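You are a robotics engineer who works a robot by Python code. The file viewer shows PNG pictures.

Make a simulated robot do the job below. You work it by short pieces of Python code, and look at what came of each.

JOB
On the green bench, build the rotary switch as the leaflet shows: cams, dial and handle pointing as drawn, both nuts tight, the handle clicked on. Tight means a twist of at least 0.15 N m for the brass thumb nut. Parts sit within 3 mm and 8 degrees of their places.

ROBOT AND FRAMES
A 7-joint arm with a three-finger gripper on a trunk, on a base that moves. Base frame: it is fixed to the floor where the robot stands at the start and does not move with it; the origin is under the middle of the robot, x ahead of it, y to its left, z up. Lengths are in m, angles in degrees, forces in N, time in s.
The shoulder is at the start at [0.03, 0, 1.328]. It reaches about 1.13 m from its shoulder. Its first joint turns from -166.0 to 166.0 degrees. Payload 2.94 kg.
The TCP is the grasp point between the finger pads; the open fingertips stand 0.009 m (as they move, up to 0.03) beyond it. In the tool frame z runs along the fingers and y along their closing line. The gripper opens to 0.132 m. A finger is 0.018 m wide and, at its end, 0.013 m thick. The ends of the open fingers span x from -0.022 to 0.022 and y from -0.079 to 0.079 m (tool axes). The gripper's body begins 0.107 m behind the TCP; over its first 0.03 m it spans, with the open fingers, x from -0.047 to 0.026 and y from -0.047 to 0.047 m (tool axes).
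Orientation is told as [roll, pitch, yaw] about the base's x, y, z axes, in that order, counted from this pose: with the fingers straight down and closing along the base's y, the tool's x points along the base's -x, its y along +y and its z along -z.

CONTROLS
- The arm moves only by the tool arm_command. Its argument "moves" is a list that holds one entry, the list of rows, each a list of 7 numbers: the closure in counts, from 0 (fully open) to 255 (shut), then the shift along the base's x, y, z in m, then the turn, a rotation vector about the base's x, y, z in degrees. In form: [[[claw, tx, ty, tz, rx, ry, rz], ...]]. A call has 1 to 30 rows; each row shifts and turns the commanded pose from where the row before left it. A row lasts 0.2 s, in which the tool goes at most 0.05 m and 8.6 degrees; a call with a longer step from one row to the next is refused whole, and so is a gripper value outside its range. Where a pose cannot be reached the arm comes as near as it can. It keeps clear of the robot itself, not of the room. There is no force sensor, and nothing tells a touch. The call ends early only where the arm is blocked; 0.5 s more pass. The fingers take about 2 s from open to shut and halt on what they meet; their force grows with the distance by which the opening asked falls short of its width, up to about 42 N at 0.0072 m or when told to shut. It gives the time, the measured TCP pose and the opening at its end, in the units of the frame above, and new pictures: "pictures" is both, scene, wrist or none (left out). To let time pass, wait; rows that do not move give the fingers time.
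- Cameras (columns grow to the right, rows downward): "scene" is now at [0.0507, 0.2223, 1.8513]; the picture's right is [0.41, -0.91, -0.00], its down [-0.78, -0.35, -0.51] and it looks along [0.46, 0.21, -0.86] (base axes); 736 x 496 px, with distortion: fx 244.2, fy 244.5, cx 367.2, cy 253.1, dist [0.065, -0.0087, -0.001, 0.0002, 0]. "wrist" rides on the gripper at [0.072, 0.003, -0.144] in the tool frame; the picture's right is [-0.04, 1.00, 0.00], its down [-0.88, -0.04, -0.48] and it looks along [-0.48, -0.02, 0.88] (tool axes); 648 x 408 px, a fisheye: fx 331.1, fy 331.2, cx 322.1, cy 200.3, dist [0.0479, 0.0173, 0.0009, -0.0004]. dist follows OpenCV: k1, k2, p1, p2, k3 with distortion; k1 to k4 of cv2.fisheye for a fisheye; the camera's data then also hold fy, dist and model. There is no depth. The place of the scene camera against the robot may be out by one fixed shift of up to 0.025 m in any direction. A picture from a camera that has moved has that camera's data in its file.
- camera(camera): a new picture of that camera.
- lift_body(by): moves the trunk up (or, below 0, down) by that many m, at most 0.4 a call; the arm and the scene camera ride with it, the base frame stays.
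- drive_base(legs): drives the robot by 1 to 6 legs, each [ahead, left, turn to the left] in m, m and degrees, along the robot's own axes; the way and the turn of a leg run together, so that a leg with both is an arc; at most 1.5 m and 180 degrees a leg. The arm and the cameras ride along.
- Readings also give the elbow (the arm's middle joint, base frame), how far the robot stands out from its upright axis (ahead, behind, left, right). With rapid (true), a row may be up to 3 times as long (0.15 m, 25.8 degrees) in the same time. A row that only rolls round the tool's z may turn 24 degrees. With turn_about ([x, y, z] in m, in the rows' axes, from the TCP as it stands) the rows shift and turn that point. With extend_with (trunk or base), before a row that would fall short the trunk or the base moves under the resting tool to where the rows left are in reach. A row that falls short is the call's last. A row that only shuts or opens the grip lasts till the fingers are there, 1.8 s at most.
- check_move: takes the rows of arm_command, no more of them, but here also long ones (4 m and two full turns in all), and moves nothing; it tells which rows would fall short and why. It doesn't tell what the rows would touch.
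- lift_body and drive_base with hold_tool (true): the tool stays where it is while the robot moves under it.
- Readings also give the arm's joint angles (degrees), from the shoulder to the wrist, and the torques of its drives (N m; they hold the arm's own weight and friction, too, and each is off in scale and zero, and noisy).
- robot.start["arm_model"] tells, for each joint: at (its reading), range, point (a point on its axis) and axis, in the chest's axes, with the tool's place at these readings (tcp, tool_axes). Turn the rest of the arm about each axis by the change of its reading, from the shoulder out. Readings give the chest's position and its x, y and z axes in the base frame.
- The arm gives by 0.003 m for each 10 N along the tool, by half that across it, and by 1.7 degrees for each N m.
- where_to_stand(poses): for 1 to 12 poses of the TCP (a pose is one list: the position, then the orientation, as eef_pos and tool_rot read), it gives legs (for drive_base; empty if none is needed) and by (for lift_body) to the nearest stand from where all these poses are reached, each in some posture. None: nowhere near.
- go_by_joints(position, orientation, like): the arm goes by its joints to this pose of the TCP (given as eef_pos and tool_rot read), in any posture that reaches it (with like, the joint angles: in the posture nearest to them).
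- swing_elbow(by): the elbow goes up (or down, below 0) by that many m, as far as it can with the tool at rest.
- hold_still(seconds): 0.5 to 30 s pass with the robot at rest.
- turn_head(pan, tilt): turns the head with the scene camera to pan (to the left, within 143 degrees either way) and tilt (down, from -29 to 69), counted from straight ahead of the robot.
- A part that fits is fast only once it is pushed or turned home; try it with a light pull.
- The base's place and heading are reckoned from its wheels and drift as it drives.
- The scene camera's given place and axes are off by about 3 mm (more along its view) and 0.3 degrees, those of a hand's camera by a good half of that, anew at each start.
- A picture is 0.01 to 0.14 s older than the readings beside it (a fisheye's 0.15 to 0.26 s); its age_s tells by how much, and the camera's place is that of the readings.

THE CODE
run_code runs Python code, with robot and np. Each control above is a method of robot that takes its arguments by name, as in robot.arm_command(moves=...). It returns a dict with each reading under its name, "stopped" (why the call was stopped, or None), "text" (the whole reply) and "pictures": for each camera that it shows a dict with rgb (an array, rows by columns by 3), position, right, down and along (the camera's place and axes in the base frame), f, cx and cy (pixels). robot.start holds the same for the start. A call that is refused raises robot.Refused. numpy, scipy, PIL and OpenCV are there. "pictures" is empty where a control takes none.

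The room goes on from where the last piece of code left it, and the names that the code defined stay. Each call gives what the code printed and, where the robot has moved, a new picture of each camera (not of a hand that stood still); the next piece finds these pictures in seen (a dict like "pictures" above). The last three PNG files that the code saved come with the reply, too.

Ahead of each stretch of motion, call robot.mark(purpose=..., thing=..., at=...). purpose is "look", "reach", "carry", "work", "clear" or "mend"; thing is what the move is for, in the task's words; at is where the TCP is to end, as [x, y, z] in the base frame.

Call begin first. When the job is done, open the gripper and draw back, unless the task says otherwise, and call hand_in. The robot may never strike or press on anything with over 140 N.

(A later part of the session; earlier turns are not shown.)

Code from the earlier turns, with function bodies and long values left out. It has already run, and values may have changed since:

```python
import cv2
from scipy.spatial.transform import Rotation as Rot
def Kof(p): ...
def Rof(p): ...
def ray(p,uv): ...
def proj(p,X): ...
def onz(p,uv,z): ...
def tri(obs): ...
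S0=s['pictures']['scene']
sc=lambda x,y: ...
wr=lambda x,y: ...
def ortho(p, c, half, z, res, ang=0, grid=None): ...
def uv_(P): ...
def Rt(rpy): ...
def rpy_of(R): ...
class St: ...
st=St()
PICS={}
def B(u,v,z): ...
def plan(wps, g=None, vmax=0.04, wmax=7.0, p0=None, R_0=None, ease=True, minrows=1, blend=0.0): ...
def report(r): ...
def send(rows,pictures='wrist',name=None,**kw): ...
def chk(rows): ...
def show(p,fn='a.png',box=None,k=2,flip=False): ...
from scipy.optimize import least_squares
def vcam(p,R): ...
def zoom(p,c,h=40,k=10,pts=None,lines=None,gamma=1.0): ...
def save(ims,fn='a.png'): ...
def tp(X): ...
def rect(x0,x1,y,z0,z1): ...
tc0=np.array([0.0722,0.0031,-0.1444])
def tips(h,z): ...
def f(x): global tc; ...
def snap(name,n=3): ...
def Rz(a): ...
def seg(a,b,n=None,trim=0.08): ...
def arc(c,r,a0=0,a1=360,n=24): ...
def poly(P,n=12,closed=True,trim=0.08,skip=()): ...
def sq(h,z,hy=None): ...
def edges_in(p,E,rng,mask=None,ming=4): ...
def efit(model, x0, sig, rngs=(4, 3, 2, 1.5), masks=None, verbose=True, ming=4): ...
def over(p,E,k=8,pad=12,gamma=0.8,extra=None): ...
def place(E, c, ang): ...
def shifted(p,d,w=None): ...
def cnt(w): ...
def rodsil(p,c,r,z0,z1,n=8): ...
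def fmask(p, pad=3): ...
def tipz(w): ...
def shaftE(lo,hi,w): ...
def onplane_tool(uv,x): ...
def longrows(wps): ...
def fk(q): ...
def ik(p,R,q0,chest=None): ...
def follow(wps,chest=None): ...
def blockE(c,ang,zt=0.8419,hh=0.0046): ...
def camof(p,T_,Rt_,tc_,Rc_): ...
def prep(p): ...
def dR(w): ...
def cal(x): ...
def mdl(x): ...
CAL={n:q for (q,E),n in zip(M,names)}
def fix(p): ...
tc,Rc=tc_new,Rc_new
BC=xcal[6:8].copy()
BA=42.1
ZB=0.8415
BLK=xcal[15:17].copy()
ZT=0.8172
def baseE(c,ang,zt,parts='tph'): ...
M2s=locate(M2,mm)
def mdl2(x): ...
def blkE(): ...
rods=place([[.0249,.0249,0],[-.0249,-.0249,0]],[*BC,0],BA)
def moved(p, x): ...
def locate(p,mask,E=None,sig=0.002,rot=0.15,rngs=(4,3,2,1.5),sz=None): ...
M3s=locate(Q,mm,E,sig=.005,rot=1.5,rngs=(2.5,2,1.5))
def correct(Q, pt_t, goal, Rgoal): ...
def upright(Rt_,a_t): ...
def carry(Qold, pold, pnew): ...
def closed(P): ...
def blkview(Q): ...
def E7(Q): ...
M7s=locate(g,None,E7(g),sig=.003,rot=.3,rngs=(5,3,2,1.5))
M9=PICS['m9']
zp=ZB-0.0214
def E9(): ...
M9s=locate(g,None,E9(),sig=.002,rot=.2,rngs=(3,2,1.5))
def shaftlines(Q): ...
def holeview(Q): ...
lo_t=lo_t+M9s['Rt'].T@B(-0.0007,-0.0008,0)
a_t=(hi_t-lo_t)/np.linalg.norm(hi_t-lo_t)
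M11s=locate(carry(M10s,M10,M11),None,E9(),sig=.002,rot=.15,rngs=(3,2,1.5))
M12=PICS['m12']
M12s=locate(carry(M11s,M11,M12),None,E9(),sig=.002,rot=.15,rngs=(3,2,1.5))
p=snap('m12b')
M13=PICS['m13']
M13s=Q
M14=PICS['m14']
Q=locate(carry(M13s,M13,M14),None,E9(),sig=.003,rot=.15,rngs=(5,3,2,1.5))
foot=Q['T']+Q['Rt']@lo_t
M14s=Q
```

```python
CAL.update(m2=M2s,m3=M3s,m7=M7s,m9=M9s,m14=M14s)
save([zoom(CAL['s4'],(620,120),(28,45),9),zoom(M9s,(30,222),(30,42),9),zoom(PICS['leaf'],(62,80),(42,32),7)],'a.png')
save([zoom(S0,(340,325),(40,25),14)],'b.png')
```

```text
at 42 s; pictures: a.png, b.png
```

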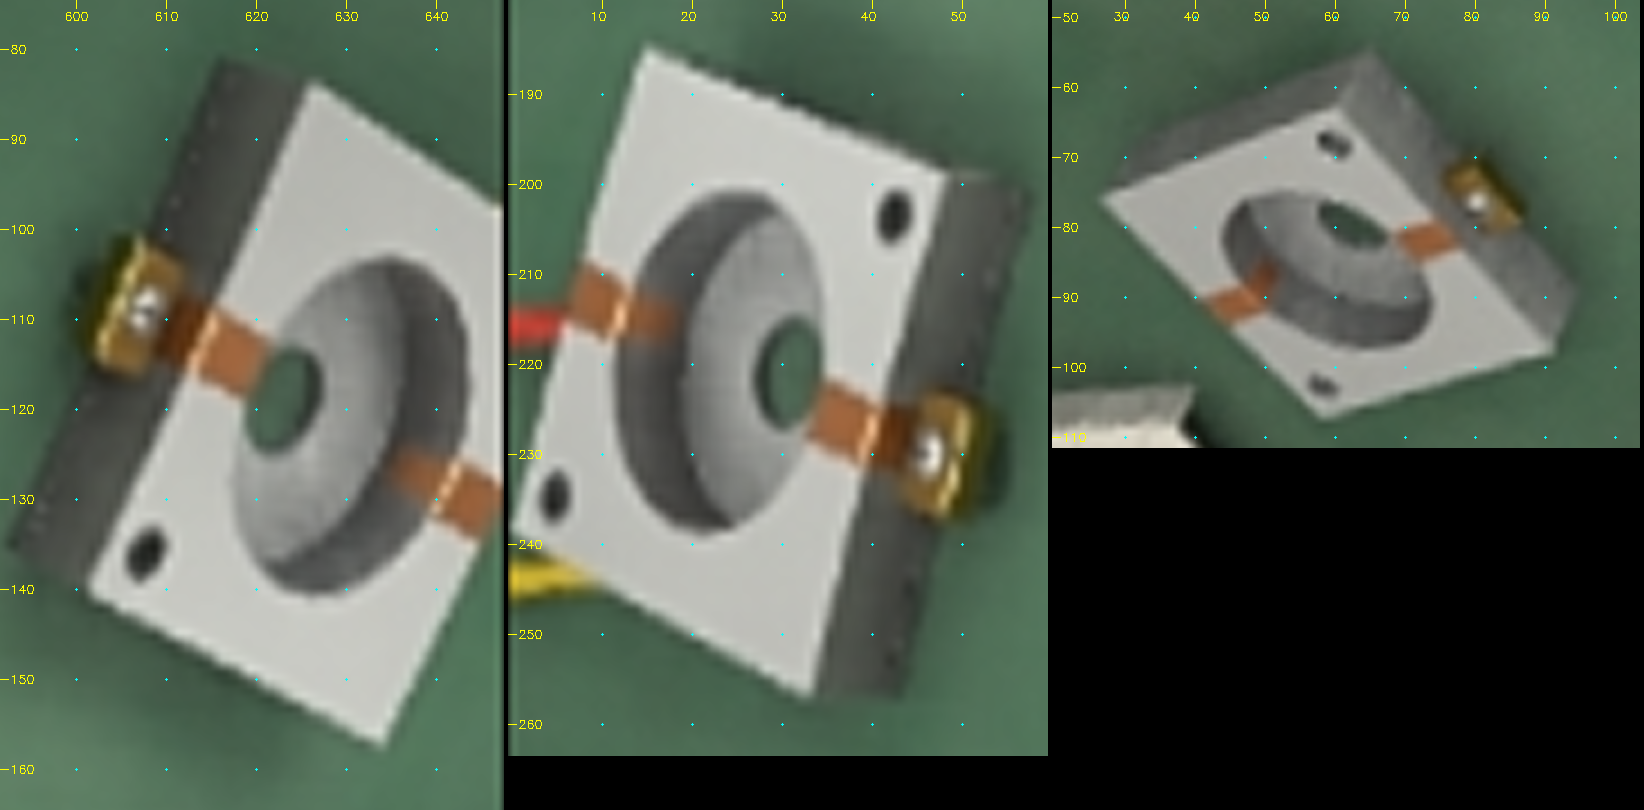

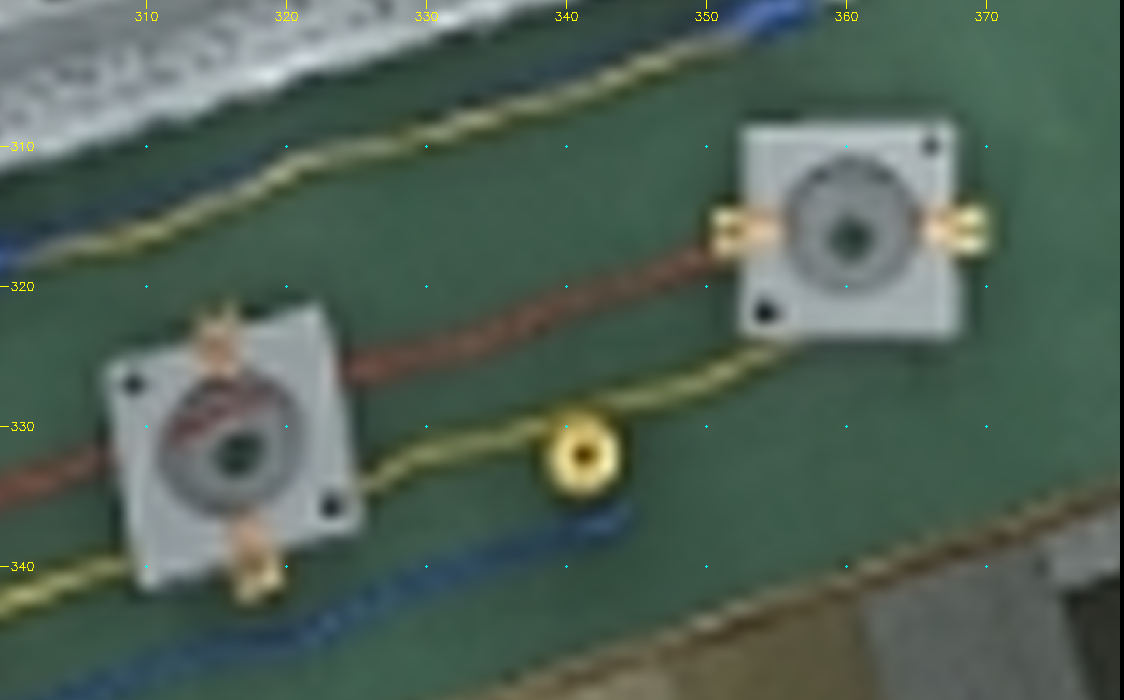

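```python
def wafE(c,ang,zt,h=0.0317,rr=0.02,rh=0.003,outline=True):
    E=[arc([0,0,zt],rr,15,165,14),arc([0,0,zt],rr,195,345,14),arc([.025,.025,zt],rh,n=8),arc([-.025,-.025,zt],rh,n=8)]
    if outline: E+=[seg([-h,-h,zt],[h,-h,zt],14),seg([-h,h,zt],[h,h,zt],14)]+[seg([sx*h,sy*.008,zt],[sx*h,sy*h,zt],6) for sx in(1,-1) for sy in (1,-1)]
    return place(np.concatenate(E),[c[0],c[1],0],ang)
A=CAL['s4'];
pts=[tri([(A,a),(M9s,b)]) for a,b in [((626,83.2),(33.3,257)),((601,140.5),(48.3,198.8)),((634.3,157.5),(14.8,184.7))]]; print(pts)
P=np.array([p[0] for p in pts]); c=(P[0]+P[2])/2; ang=np.degrees(np.arctan2(*(P[1]-P[0])[1::-1])); print(c,ang)
x=efit(lambda x:[(p,wafE(x[:2],x[2],x[3],x[4],x[5],x[6])) for p in (A,M9s,M14s)],[c[0],c[1],ang,c[2],.0317,.02,.003],[.003,.003,3,.004,.001,.002,.001],rngs=(4,3,2,1.5))
save([over(p,wafE(x[:2],x[2],x[3],x[4],x[5],x[6])) for p in (A,M9s)],'a.png'); xw1=x
print(onz(A,[(616,81)],ZT),onz(A,[(626,83.2)],x[3]),onz(M9s,[(43.5,257)],ZT),onz(M9s,[(33.3,257)],x[3]))
# other parts by triangulation
O={}
O['cover']=tri([(CAL['s4'],(457.3,228.3)),(M9s,(182.7,95.8)),(CAL['s2'],(624.5,193.5))])
O['nutB']=tri([(CAL['m1'],(581,24.5)),(M9s,(273.7,27.3)),(CAL['s2'],(545,253.5))])
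O['blue']=tri([(CAL['s1'],(313.7,31.9)),(CAL['m7'],(333,297)),(CAL['s4'],(104,107.5))])
for k,v in O.items(): print(k,v)
prep(S0)
X=np.array([[*BC,ZB],[*BLK,.8424],O['cover'][0],O['nutB'][0],O['blue'][0],[x[0],x[1],x[3]]])
U=np.array([(432.5,292.3),(468.4,272.3),sc(270,647),sc(331,555),sc(676,686),(360.2,315.9)])
sig=np.array([.015]*3+[.3]*3)
o=least_squares(lambda z:np.r_[(proj(shifted(S0,z[:3]*sig[:3],z[3:]*sig[3:]),X)-U).ravel()/0.4,z],np.zeros(6));print(o.x*sig,o.fun.round(1))
SS=shifted(S0,o.x[:3]*sig[:3],o.x[3:]*sig[3:]); ssx=o.x*sig
hs=onz(SS,[(309,327),(323.2,335.6)],x[3]); print('waf2',hs.mean(0),np.linalg.norm(hs[0]-hs[1]),np.degrees(np.arctan2(*(hs[0]-hs[1])[1::-1]))+45)
hs1=onz(SS,[(366,310),(354.2,321.8)],x[3]); print('waf1',hs1.mean(0),np.degrees(np.arctan2(*(hs1[0]-hs1[1])[1::-1]))+45)
print('nutA',onz(SS,[(341.1,332)],0.828))
```

```text
[(array([0.2925, 0.3299, 0.8187]), [0.0004, 0.0004]), (array([0.3567, 0.3525, 0.8252]), [0.0005, 0.0005]), (array([0.3249, 0.4192, 0.8196]), [0.0011, 0.0011])]
[0.3087 0.3746 0.8191] 19.372758502043418
fit [ 0.3092  0.374  25.1294  0.8196  0.0336  0.0218  0.0019] sd [0.0006 0.0009 0.2038 0.0009 0.0001 0.0001 0.0002] n 213 med px 0.24
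[[0.3015 0.3192 0.8172]] [[0.2928 0.3296 0.8196]] [[0.3036 0.3183 0.8172]] [[0.2936 0.3287 0.8196]]
cover (array([0.5352, 0.2938, 0.8306]), [0.0009, 0.0009, 0.0001])
nutB (array([0.647 , 0.2757, 0.8278]), [0.001, 0.0003, 0.0009])
blue (array([ 0.6508, -0.0494,  0.8272]), [0.0002, 0.0, 0.0002])
[-0.003  -0.0074  0.0222 -0.1023  0.0135 -0.0084] [ 0.1 -1.2 -2.3 -0.5  3.5 -0.6  2.3  1.6  0.5 -0.5 -3.6  1.2 -0.2 -0.5  1.5 -0.3  0.  -0. ]
waf2 [0.18   0.5105 0.8196] 0.07229286646502514 130.189207718097
waf1 [0.314  0.3695 0.8196] 24.77641904382391
nutA [[0.2186 0.4119 0.828 ]]
at 42 s; pictures: a.png
```

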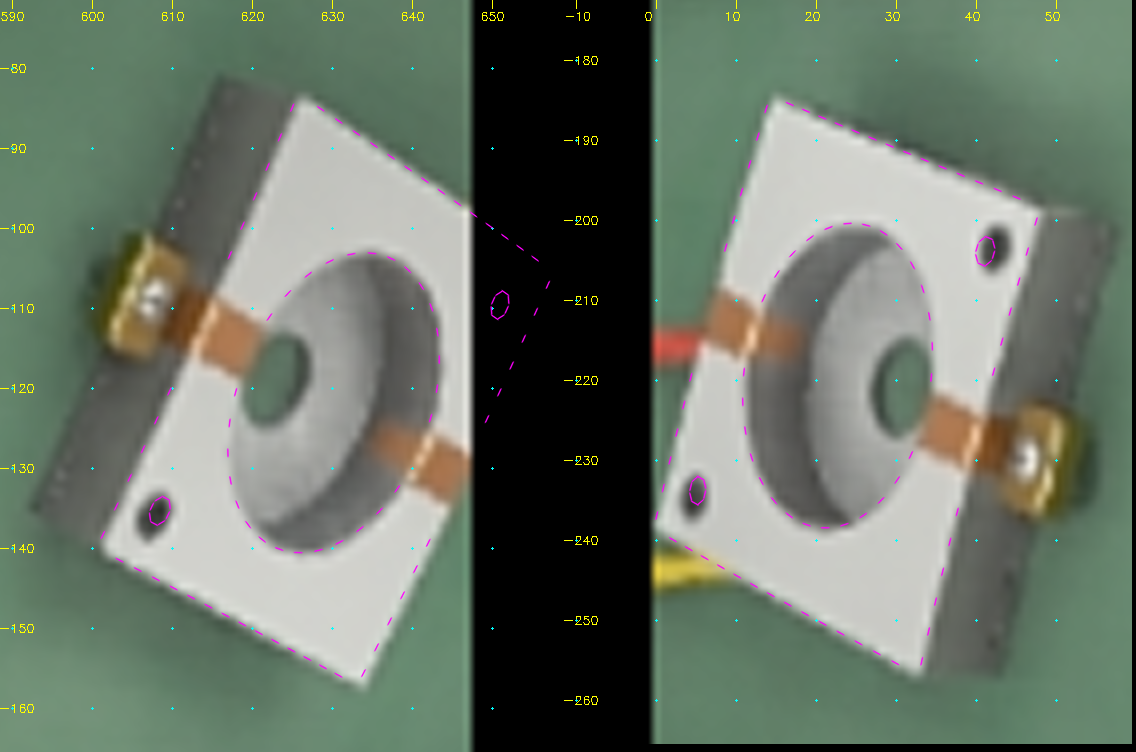

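```python
x=efit(lambda x:[(p,wafE(x[:2],x[2],x[3],0.0317,x[4],x[5])) for p in (M9s,)],[0.3219,0.3603,25,0.8345,.0205,.003],[.003,.003,3,.004,.002,.001],rngs=(4,3,2,1.5))
save([over(p,wafE(x[:2],x[2],x[3],.0317,x[4],x[5])) for p in (A,M9s)],'a.png'); xw1=x
for zz in (0.817,0.8185,0.82): print(onz(M9s,[(43.5,257)],zz),onz(M9s,[(33.3,257)],x[3]))
X[5]=[x[0],x[1],x[3]]
o=least_squares(lambda z:np.r_[(proj(shifted(S0,z[:3]*sig[:3],z[3:]*sig[3:]),X)-U).ravel()/0.4,z],np.zeros(6));print(o.x*sig,o.fun.round(1))
SS=shifted(S0,o.x[:3]*sig[:3],o.x[3:]*sig[3:]); ssx=o.x*sig
hs=onz(SS,[(309,327),(323.2,335.6)],0.8335); print('waf2',hs.mean(0),np.linalg.norm(hs[0]-hs[1]),np.degrees(np.arctan2(*(hs[0]-hs[1])[1::-1]))+45)
W2=hs.mean(0)
print('nutA',onz(SS,[(341.1,332)],0.828))
for yw in (40,-140):
    print(yw); Rw=Rt([0,0,yw]); wp=[(st.p+[-0.01,-0.01,0.06],st.R),(np.r_[0.4,0.3,0.99],Rot.from_rotvec(Rot.from_matrix(Rw@st.R.T).as_rotvec()*0.5).as_matrix()@st.R if yw<0 else Rt([0,15,-50])),(np.r_[W2[:2],0.93],Rw),(np.r_[W2[:2],0.85],Rw),(np.r_[W2[:2],0.97],Rw),(np.r_[BC,0.97],Rt([0,0,-48]))]
    chk(longrows(wp)); follow(wp)
```

```text
fit [ 0.3202  0.3583 25.0158  0.8344  0.0206  0.0029] sd [0.0005 0.0007 0.245  0.0007 0.0001 0.0002] n 94 med px 0.09
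[[0.3035 0.3184 0.817 ]] [[0.3052 0.316  0.8344]]
[[0.3046 0.3172 0.8185]] [[0.3052 0.316  0.8344]]
[[0.3057 0.316  0.82  ]] [[0.3052 0.316  0.8344]]
[ 0.012  -0.0099 -0.005  -0.1822 -0.037   0.0027] [-1.1  0.1 -1.2 -0.5 -0.1 -0.3 -0.5  0.8  2.1  0.5  0.9 -0.4  0.8 -0.7 -0.3 -0.6 -0.1  0. ]
waf2 [0.1906 0.4951 0.8335] 0.06942511769005286 130.20802635254603
nutA [[0.2299 0.4029 0.828 ]]
40
every row is in reach
[  1.   6.  67.  95. 123.  30.  16.] 0.0 maxstep 1
[-30.  27.  27. 106.  35.  26.  48.] 0.0 maxstep 13
[-72.  35.  27.  99.   0.  19.  31.] 0.0 maxstep 6
[-72.  45.  29.  93.   0.  13.  31.] 0.0 maxstep 1
[-72.  31.  26. 101.   0.  22.  32.] 0.0 maxstep 2
[-13.  32.  25. 100.   0.  22.  61.] 0.0 maxstep 8
-140
would fall short: row 3, 4, 5, 6 (row 3: joint 5 at its end (1 is at the shoulder); short by 0.07 m and 5.0 degrees; another posture of the arm reaches the last pose; with extend_with the robot looks for a place from which the rows are in reach)
[  1.   6.  67.  95. 123.  30.  16.] 0.0 maxstep 1
[-38.   3.  57. 102. 146.   2.  31.] 0.0 maxstep 5
[-74.  55. -11. 121. 164. -13.  49.] 11.8 maxstep 46
[-73.  65. -11. 117. 164.  -8.  49.] 7.6 maxstep 1
[-74.  50. -11. 123. 164. -16.  49.] 14.4 maxstep 2
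[ -15.   50.  -11.  122.  164.  -17. -102.] 11.9 maxstep 20
at 42 s; pictures: scene, wrist, a.png
```

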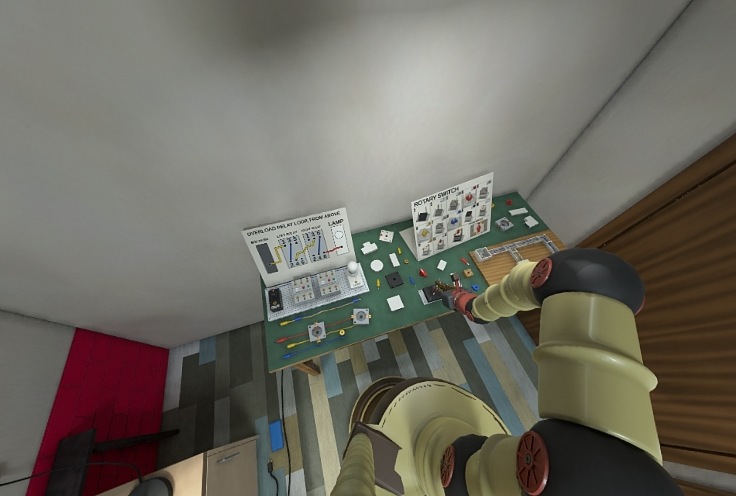

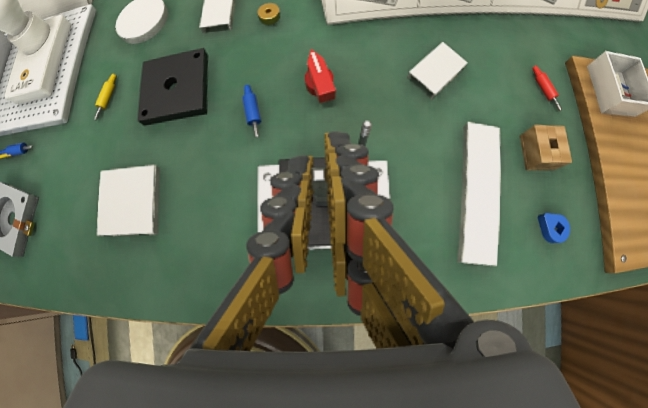

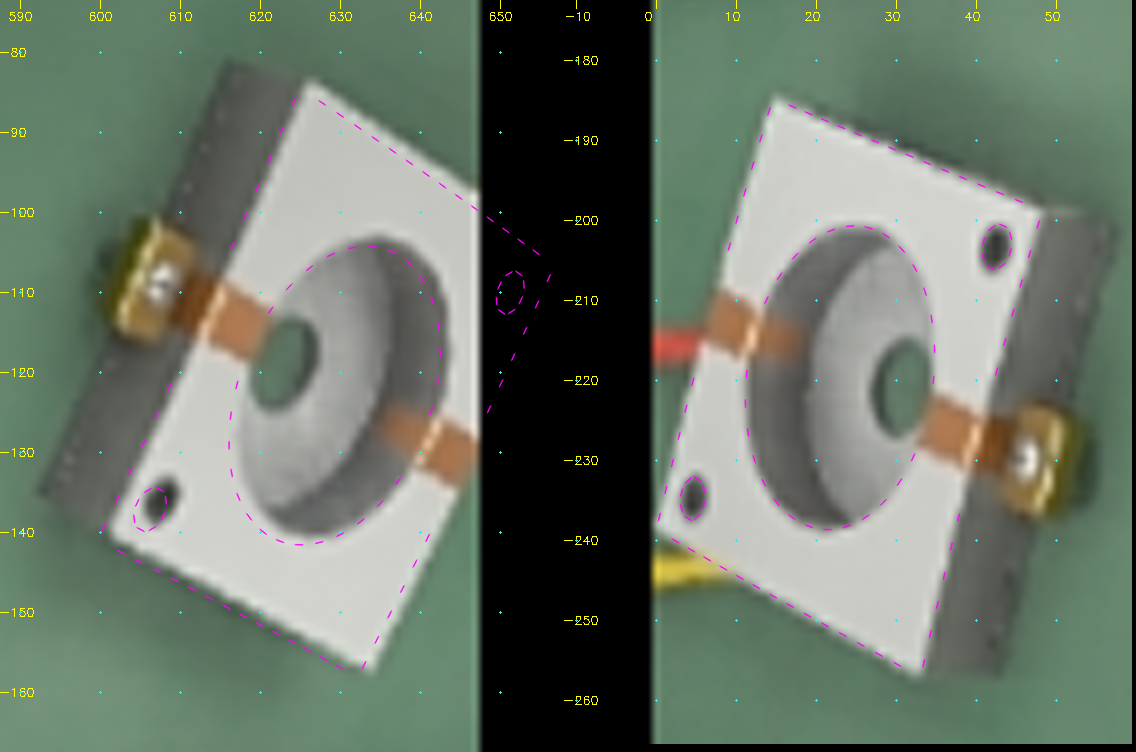

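```python
robot.mark(purpose='clear',thing='shaft',at=list(map(float,st.p+B(0,-0.02,0.06))))
g=cnt(0.015)
rows=[[255,0,0,0.004,0,0,0],[255,0,0,0.003,0,0,0],[g,0,0,0,0,0,0]]
send(rows,pictures=None)
send(plan([(st.p+B(0,-0.02,0.055),)],vmax=0.02),pictures=None,name='m15')
save(zoom(PICS['m15'],(320,190),(70,70),7,gamma=0.7),'b.png')
Rw=Rt([0,0,40.2])
tgt=np.r_[W2[:2],0.895]
robot.mark(purpose='reach',thing='first wafer',at=[float(W2[0]),float(W2[1]),0.846])
rows=plan([(np.r_[0.40,0.28,0.98],Rt([0,12,-55])),(np.r_[W2[:2],0.95],Rt([0,0,28])),(tgt,Rw)],g=cnt(0.09),vmax=0.04,wmax=7.8,blend=1.0)
print(len(rows)); r=chk(rows)
if 'every row' in r['text']:
    send(rows,pictures=None,name='a1')
    show(PICS['a1'],'a.png',k=2.4,flip=True)
```

```text
t 43.2 pos [0.5319, 0.1102, 0.9164] rot [-0.1, 37.8, -138.2] open 0.015 err mm [-2.5 -2.8 -0.1] stopped None
   q [-0.2, 11.1, 72.3, 87.8, 129.2, 31.9, 11.1] tq [1.38, -21.97, -18.76, -3.75, 0.16, 1.56, -0.15]
t 44.7 pos [0.5168, 0.0992, 0.9715] rot [0.0, 37.8, -138.2] open 0.015 err mm [-2.7 -0.4  0. ] stopped None
   q [1.9, 3.6, 68.0, 97.1, 123.7, 30.7, 15.2] tq [2.12, -19.69, -18.63, -3.4, 0.23, 1.47, -0.15]
25
every row is in reach
t 50.3 pos [0.1892, 0.4944, 0.8969] rot [0.0, 0.0, 40.2] open 0.0897 err mm [-1.4 -0.7  1.9] stopped None
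   q [-72.3, 42.8, 19.9, 102.9, -0.2, 14.1, 32.3] tq [2.3, -30.56, -18.42, -3.8, 0.2, 0.2, -0.2]
at 50 s; pictures: scene, wrist, b.png, a.png
```

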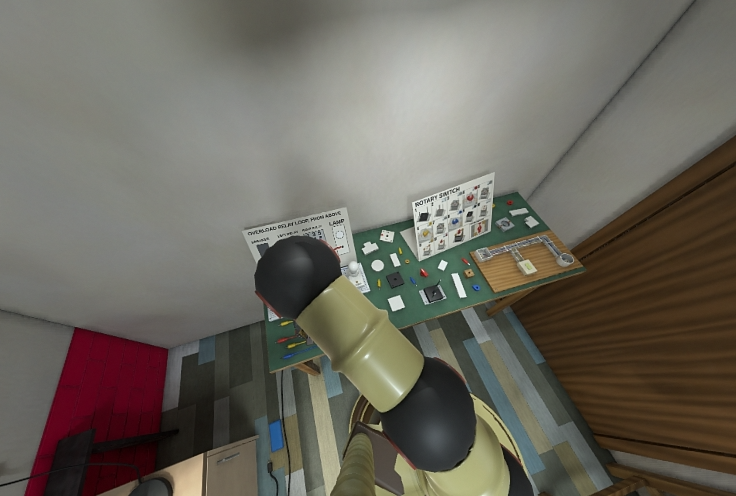

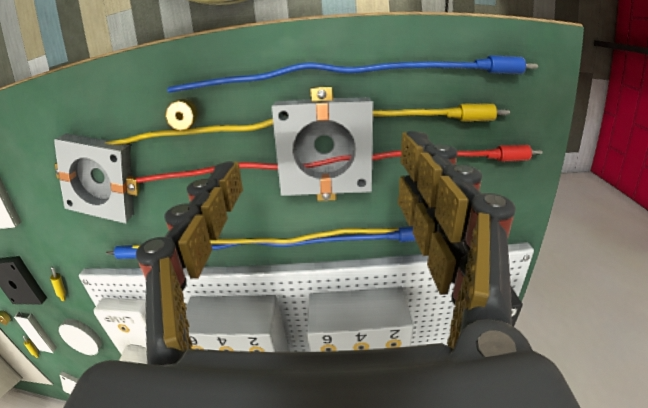

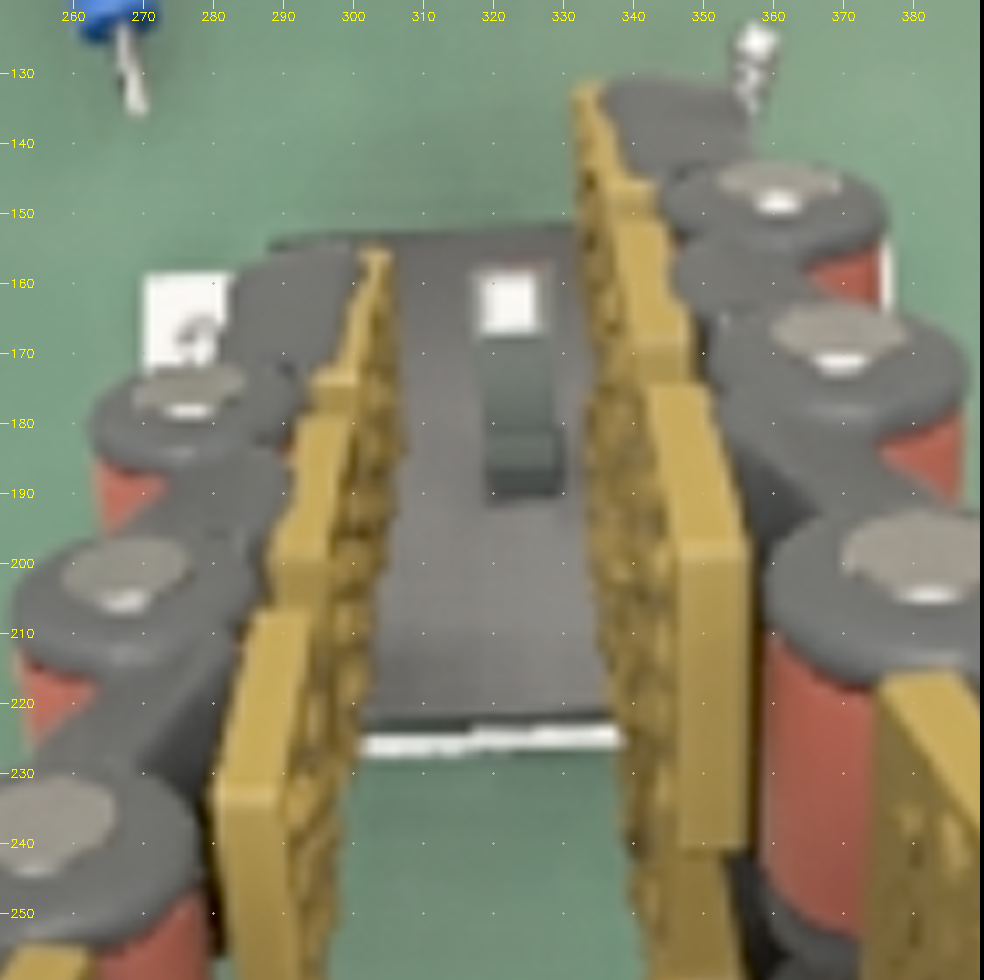

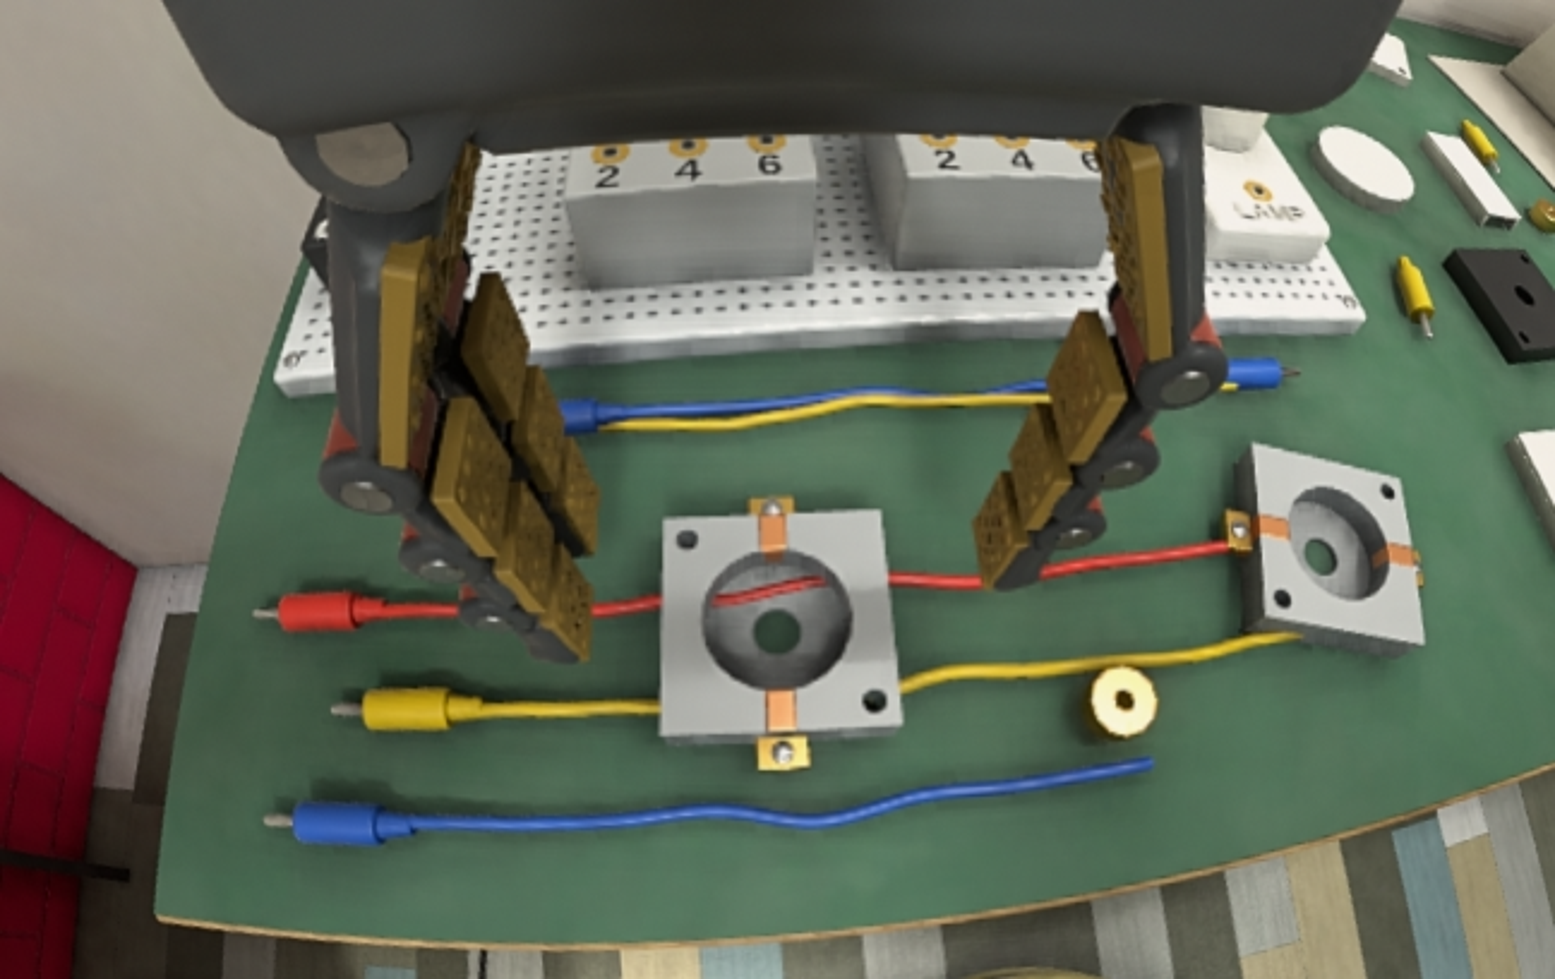

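```python
A1=PICS['a1']
def fitwafer(p,c,ang,zt=0.8335,mask=None,rngs=(8,5,3,2,1.5),sz=0.004):
    x=efit(lambda x:[(p,wafE(x[:2],x[2],x[3],0.0317,0.0206,0.0029))],[c[0],c[1],ang,zt],[.005,.005,4,sz],rngs=rngs,masks=[mask]); return x
hs=onz(A1,[(283.5,116),(361.5,183)],0.8335); print(hs.mean(0),np.linalg.norm(hs[0]-hs[1]))
xw=fitwafer(A1,hs.mean(0),130.2,rngs=(4,3,2,1.5))
print(A1['T'],st.p)
h=0.0897/2
L=[rect(-.009,.009,-h,.0,.0255),rect(.004,.022,h,.0,.0255),rect(-.022,-.004,h,.0,.0255)]
E=np.concatenate([wafE(xw[:2],xw[2],xw[3],0.0317,0.0206,0.0029),place(seg([-.0317,-.0317,xw[3]-.015],[-.0317,.0317,xw[3]-.015]),[*xw[:2],0],xw[2]),place(seg([.0317,-.0317,xw[3]-.015],[.0317,.0317,xw[3]-.015]),[*xw[:2],0],xw[2])])
save([over(A1,E,6),zoom(A1,(230,185),(20,35),8,lines=L),zoom(A1,(410,170),(20,48),8,lines=L)],'a.png')
```

```text
[0.1878 0.4977 0.8335] 0.07011006976754432
fit [  0.1875   0.4971 130.2607   0.8344] sd [0.0001 0.0001 0.1428 0.0003] n 96 med px 0.17
[0.1888 0.4947 0.8967] [0.1906 0.4951 0.895 ]
at 50 s; pictures: a.png
```

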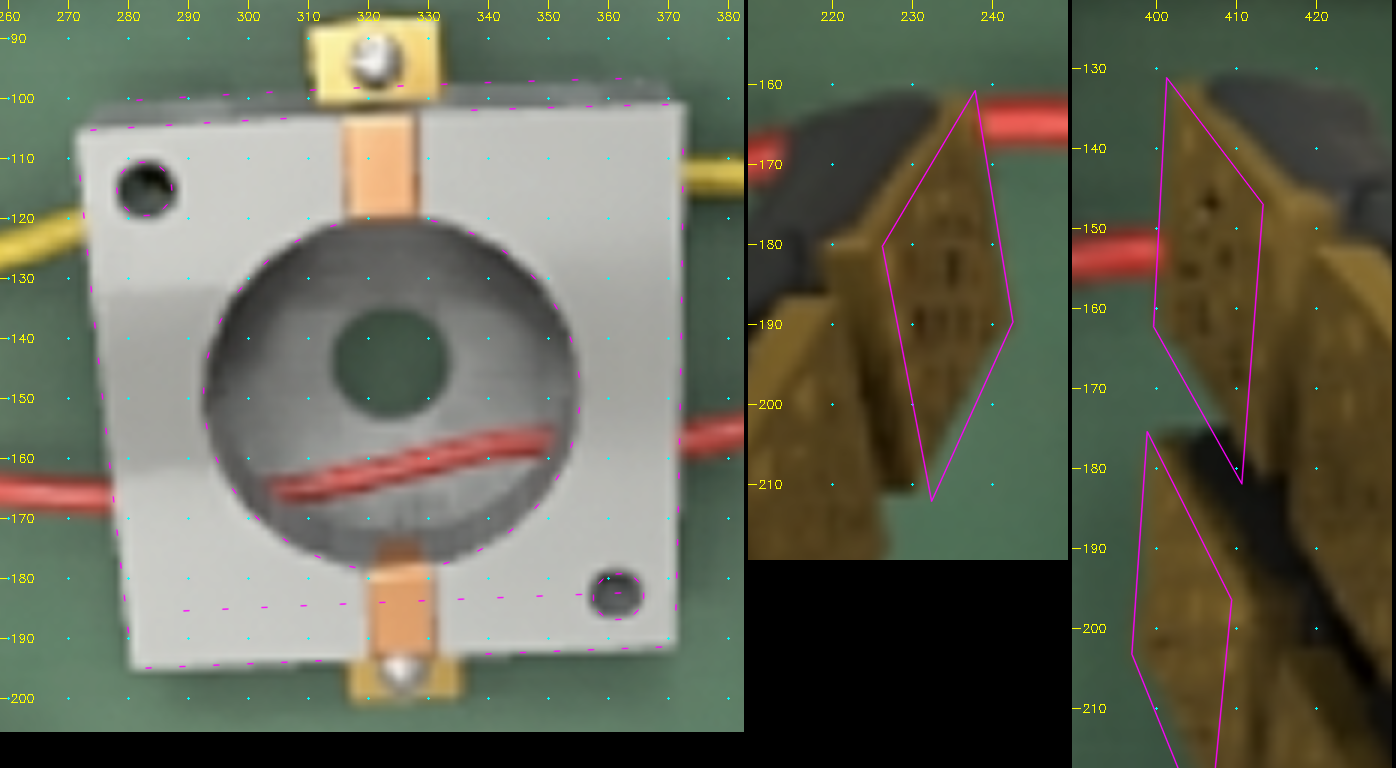

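```python
def tipz(w): return -0.03+np.sqrt(0.06**2-(w/2-0.0205)**2)
tgt=np.r_[xw[:2],xw[3]-0.011+tipz(0.0634)]-(A1['T']-A1['cmd'])
send(plan([(tgt,[0,0,xw[2]-90])],g=cnt(0.076),vmax=0.015)+[[255,0,0,0,0,0,0]],pictures=None,name='a2')
def toolcam(p): return camof(p,np.zeros(3),np.eye(3),tc,Rc)
Rup=np.diag([-1.,1,-1])   # level frame riding with the tool (as the base frame at yaw 0)
def handcam(p): return camof(p,np.zeros(3),Rup,tc,Rc)
def inhand(p,Ef,x0,sig,mask=None,rngs=(6,4,3,2,1.5)):
    # x = x,y,z of the part's origin, turn, tilt x, tilt y in the level hand frame
    q=handcam(p)
    def E(x): return Ef@(dR([x[4],x[5],0])@Rz(x[3]-90)).T+x[:3]
    x=efit(lambda x:[(q,E(x))],x0,sig,rngs=rngs,masks=[mask]); return x,q,E(x)
def wafE0(): 
    E=wafE([0,0],90,0,0.0317,0.0206,0.0029); m=(np.abs(np.abs(E[:,0,1])-0.0317)<1e-5)&(np.abs(E[:,0,0])<0.024); return E[~m]
A2=PICS['a2']
xh,q,E=inhand(A2,wafE0(),[0,0,-0.018,90,0,0],[.003,.002,.003,1,1,1],mask=fmask(A2,1))
save(over(q,E,6),'b.png')
if 0.06<st.r['opening']<0.066:
    tgt=np.r_[BC-Rz(-47.9)[:2,:2]@xh[:2],0.9166+0.0154+0.012-xh[2]]
    robot.mark(purpose='carry',thing='first wafer',at=list(map(float,np.r_[tgt[:2],0.875])))
    p0=st.p.copy()
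    rows=plan([(p0+[0,0,0.04],),(np.r_[0.3,0.38,0.975],[0,0,12]),(np.r_[tgt[:2],0.98],[0,0,-47.9]),(tgt,)],vmax=0.035,wmax=7,blend=0.7)
    print(len(rows),tgt); r=chk(rows)
    if 'every row' in r['text']:
        send(rows,pictures=None,name='a3')
        show(PICS['a3'],'a.png',k=2.4,flip=True)
```

```text
t 53.0 pos [0.1874, 0.4979, 0.8512] rot [0.2, 0.1, 40.1] open 0.0637 err mm [-1.9  0.4  0.5] stopped None
   q [-72.4, 47.9, 21.1, 99.1, 0.9, 11.5, 31.4] tq [2.17, -32.57, -17.96, -2.63, 0.19, 0.03, -0.19]
fit [-0.0012 -0.0001 -0.0176 89.9295 -0.1377 -0.2064] sd [0.0002 0.0001 0.0004 0.1833 0.4446 0.3972] n 72 med px 0.21
19 [0.5407 0.1173 0.9616]
every row is in reach
t 57.3 pos [0.5382, 0.1175, 0.9615] rot [0.1, 0.0, -47.9] open 0.0637 err mm [-2.5  0.2 -0.1] stopped None
   q [-12.9, 34.3, 20.8, 104.9, 0.0, 19.8, 60.8] tq [2.04, -29.99, -18.78, -4.65, 0.17, 0.02, -0.21]
at 57 s; pictures: scene, wrist, b.png, a.png
```

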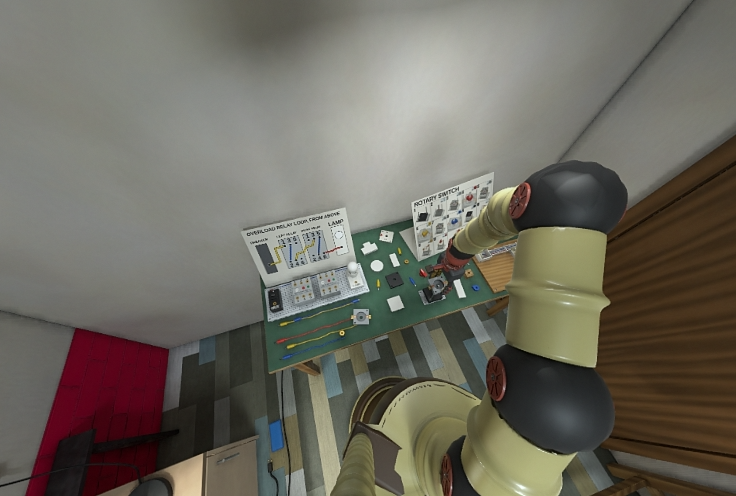

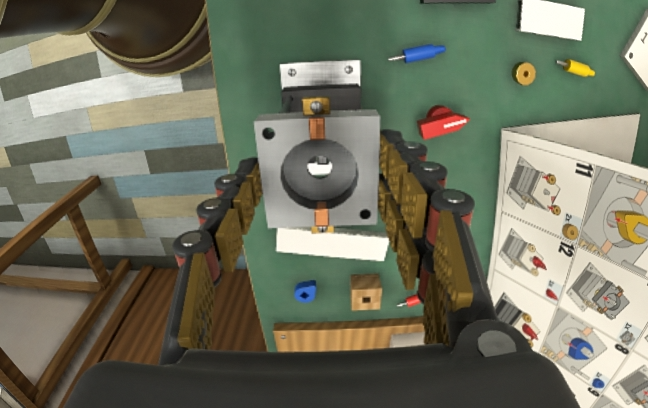

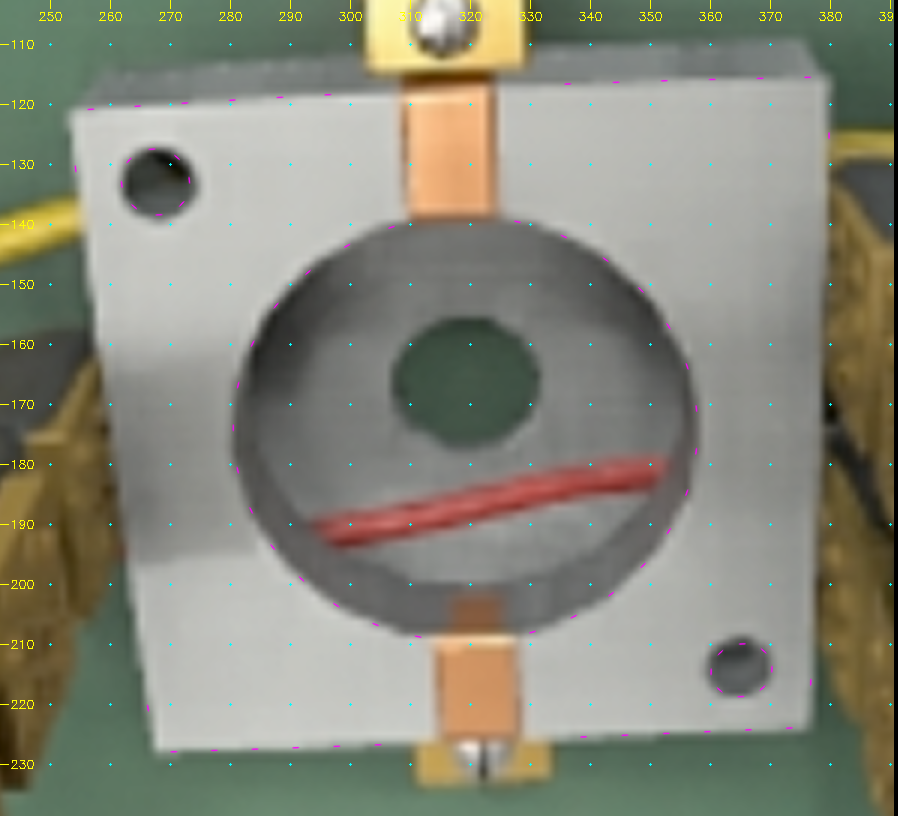

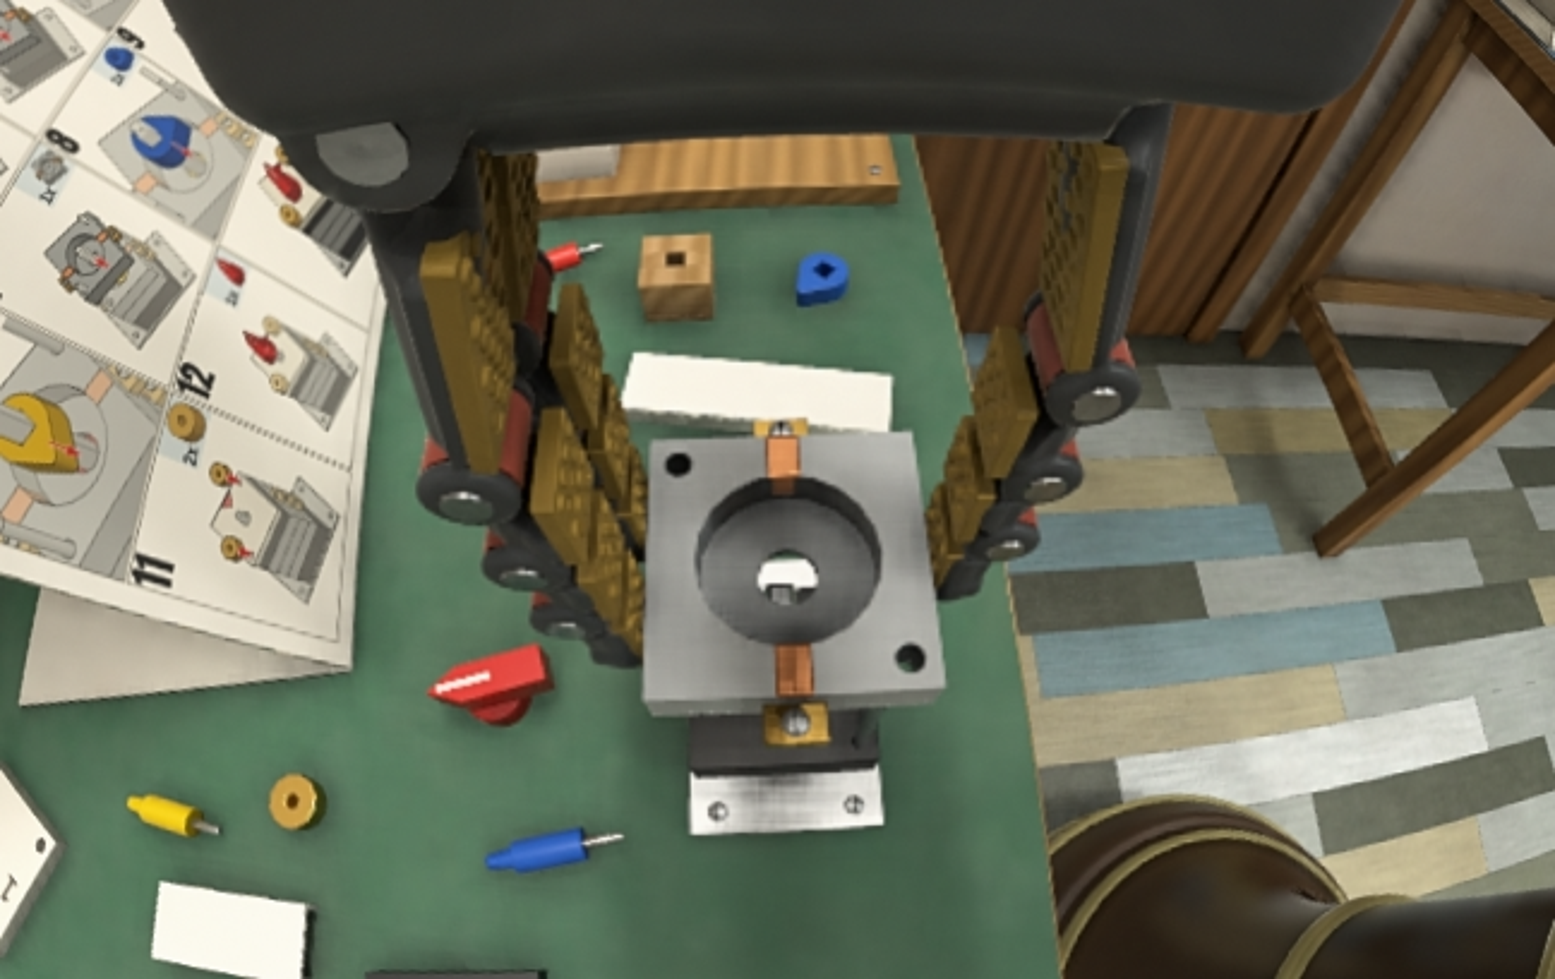

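```python
A3=PICS['a3']
def hull_mask(p,pts,pad=3,m=None):
    mm=np.zeros((408,648),np.uint8); cv2.fillConvexPoly(mm,cv2.convexHull(proj(p,pts).astype(np.int32)),1)
    mm=cv2.dilate(mm,np.ones((2*pad+1,2*pad+1),np.uint8))>0
    return mm if m is None else (mm|m)
def wafmask(p,xh,th=0.0154,term=True):
    q=handcam(p); m=fmask(p); m=hull_mask(q,np.array(sq(.0317,0)+sq(.0317,-th))+xh[:3],2,m)
    if term: m=hull_mask(q,np.array(sq(.042,-.003,.007)+sq(.042,-.012,.007))+xh[:3],2,m)
    return m
def baseEL(ztop=None):
    # base edges seen from the left, with the holder block
    e=[poly(sq(0.0516,zp,0.0339),14,skip=(1,)),seg([-.0317,-.0317,zp],[-.0317,.0317,zp],14),poly(sq(.0317,ZB),14,skip=(1,))]
    e[0]=e[0][(e[0][:,0,0]<-0.03)]
    return np.concatenate([place(np.concatenate(e),[*BC,0],BA),place(np.concatenate([poly(sq(.0165,.8424),8),poly(sq(.0043,.8424),3,trim=.25)]),[*BLK,0],41.9)])
xh,q,E=inhand(A3,wafE0(),xh,[.001,.001,.001,.5,.3,.3],mask=fmask(A3,1),rngs=(3,2,1.5))
A3s=locate(A3,wafmask(A3,xh),baseEL(),sig=.002,rot=.12,sz=.0015)
def part_world(Q,xh):
    Rh=Q['Rt']@Rup.T; Rp=Rh@dR([xh[4],xh[5],0])@Rz(xh[3]-90); c=Q['T']+Rh@xh[:3]; return c,Rp
def wafreport(Q,xh,th=0.0154):
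    c,Rp=part_world(Q,xh); cb=c-Rp[:,2]*th
    print('bottom z %.4f'%cb[2],'offset uv mm',((uv_(cb)-uv_(BC))*1000).round(2),'angle',(np.degrees(np.arctan2(Rp[1,1],Rp[0,1]))-BA).round(2),'tilt',np.degrees(Rp[:2,2]).round(2)); return cb,Rp
wafreport(A3s,xh)
save([over(A3s,baseEL()[:50],6),zoom(A3s,(320,165),(20,20),12,gamma=0.7,lines=[proj(A3s,place(closed(sq(.0029,.9185)),[*BC,0],BA))]),over(A3s,baseEL()[-44:],6)],'a.png')
```

```text
fit [-0.0012 -0.     -0.0176 89.8837 -0.1403 -0.1591] sd [0.0001 0.0001 0.0003 0.1463 0.2612 0.2459] n 71 med px 0.25
fit [-0.0007 -0.0003 -0.0008  0.0021  0.0182 -0.0556] sd [0.0003 0.0003 0.0004 0.1115 0.1094 0.0563] n 95 med px 0.21
tcp [0.5374 0.1176 0.9608] cmd [0.5407 0.1173 0.9616] true-cmd mm [-3.2  0.3 -0.8] rpy [  0.04   0.01 -47.95]
bottom z 0.9278 offset uv mm [-2.35 -2.2 ] angle -0.17 tilt [-0.03  0.18]
at 57 s; pictures: a.png
```

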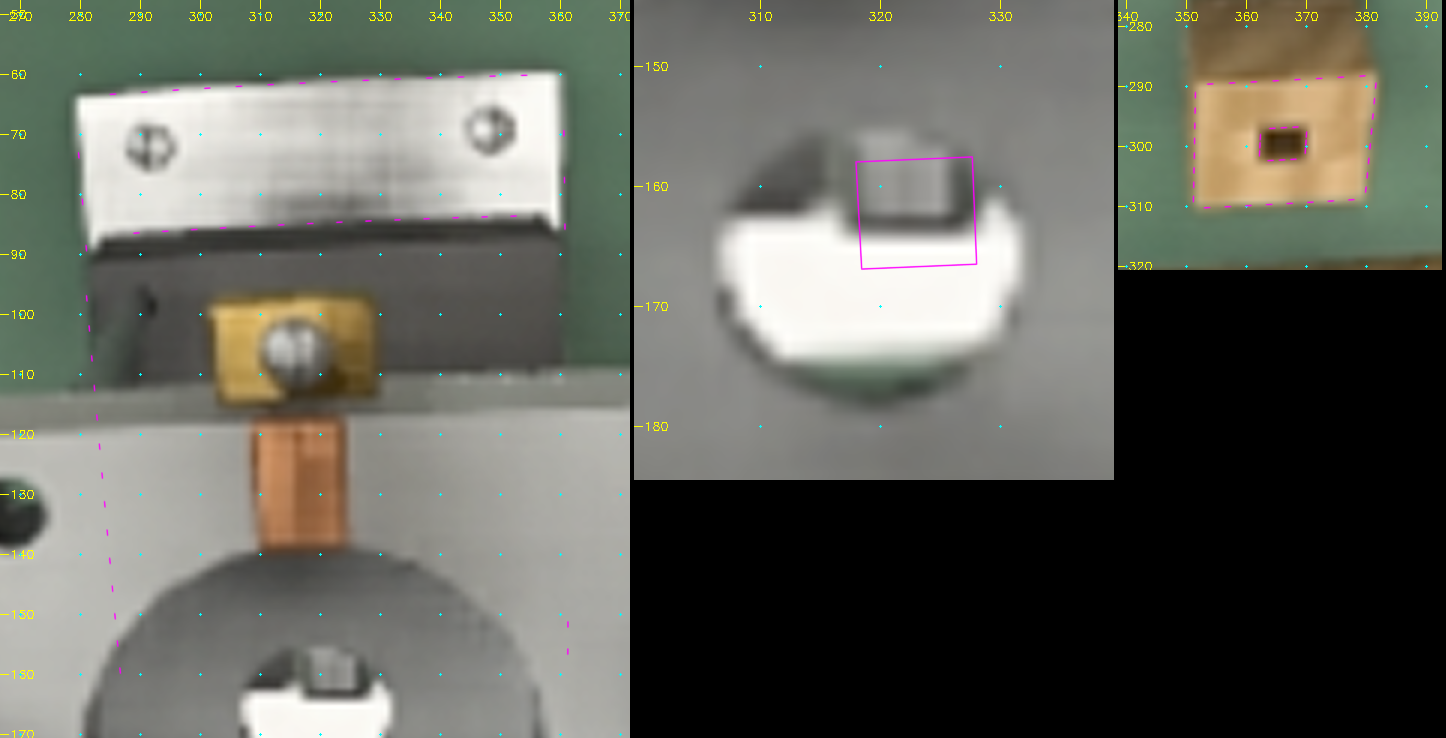

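```python
M15=PICS['m15']; Q=locate(carry(M9s,M9,M15),fmask(M15,0)&False,np.concatenate([E9()[:4],E9()[24:36],E9()[40:]]),sig=.002,rot=.15,rngs=(4,3,2,1.5))
print('shaft top',tri([(Q,(322.3,162.7)),(A3s,(322,158.7))]), uv_(tri([(Q,(322.3,162.7)),(A3s,(322,158.7))])[0])-uv_(BC))
send(plan([(st.p+B(0.0022,0.0021,-0.0065),[0,0,-47.8])],vmax=0.003),pictures=None,name='a4')
A4=PICS['a4']; A4s=locate(carry(A3s,A3,A4),wafmask(A4,xh),baseEL(),sig=.002,rot=.12,sz=.0015); wafreport(A4s,xh)
def wafview(Q): save([over(Q,baseEL()[:50],6),zoom(Q,(320,165),(20,20),12,gamma=0.7,lines=[proj(Q,place(closed(sq(.0029,.9185)),[*BC,0],BA))]),over(Q,baseEL()[-44:],6)],'a.png')
wafview(A4s)
```

```text
fit [-0.0015 -0.0015 -0.001  -0.0054 -0.026  -0.0076] sd [0.0006 0.0006 0.0009 0.1367 0.1394 0.0664] n 60 med px 0.15
tcp [0.5159 0.0989 0.9702] cmd [0.5195 0.0996 0.9715] true-cmd mm [-3.7 -0.7 -1.3] rpy [  -0.2    37.92 -138.3 ]
shaft top (array([0.5392, 0.1185, 0.915 ]), [0.0005, 0.0005]) [-0.0006 -0.0002]
t 58.2 pos [0.5414, 0.1166, 0.9555] rot [0.0, 0.0, -47.9] open 0.0637 err mm [-2.3 -0.5  0.4] stopped None
   q [-12.8, 35.3, 20.8, 103.9, 0.1, 19.8, 60.6] tq [1.95, -30.6, -19.06, -4.79, 0.13, 0.05, -0.17]
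fit [-0.0002  0.0015  0.0001 -0.0083 -0.0095 -0.0485] sd [0.0003 0.0003 0.0004 0.1103 0.1081 0.0519] n 94 med px 0.17
tcp [0.5406 0.118  0.9546] cmd [0.5437 0.1171 0.9551] true-cmd mm [-3.   0.9 -0.5] rpy [ -0.11   0.01 -47.99]
bottom z 0.9216 offset uv mm [-0.53  0.39] angle -0.21 tilt [0.08 0.28]
at 58 s; pictures: scene, wrist, a.png
```

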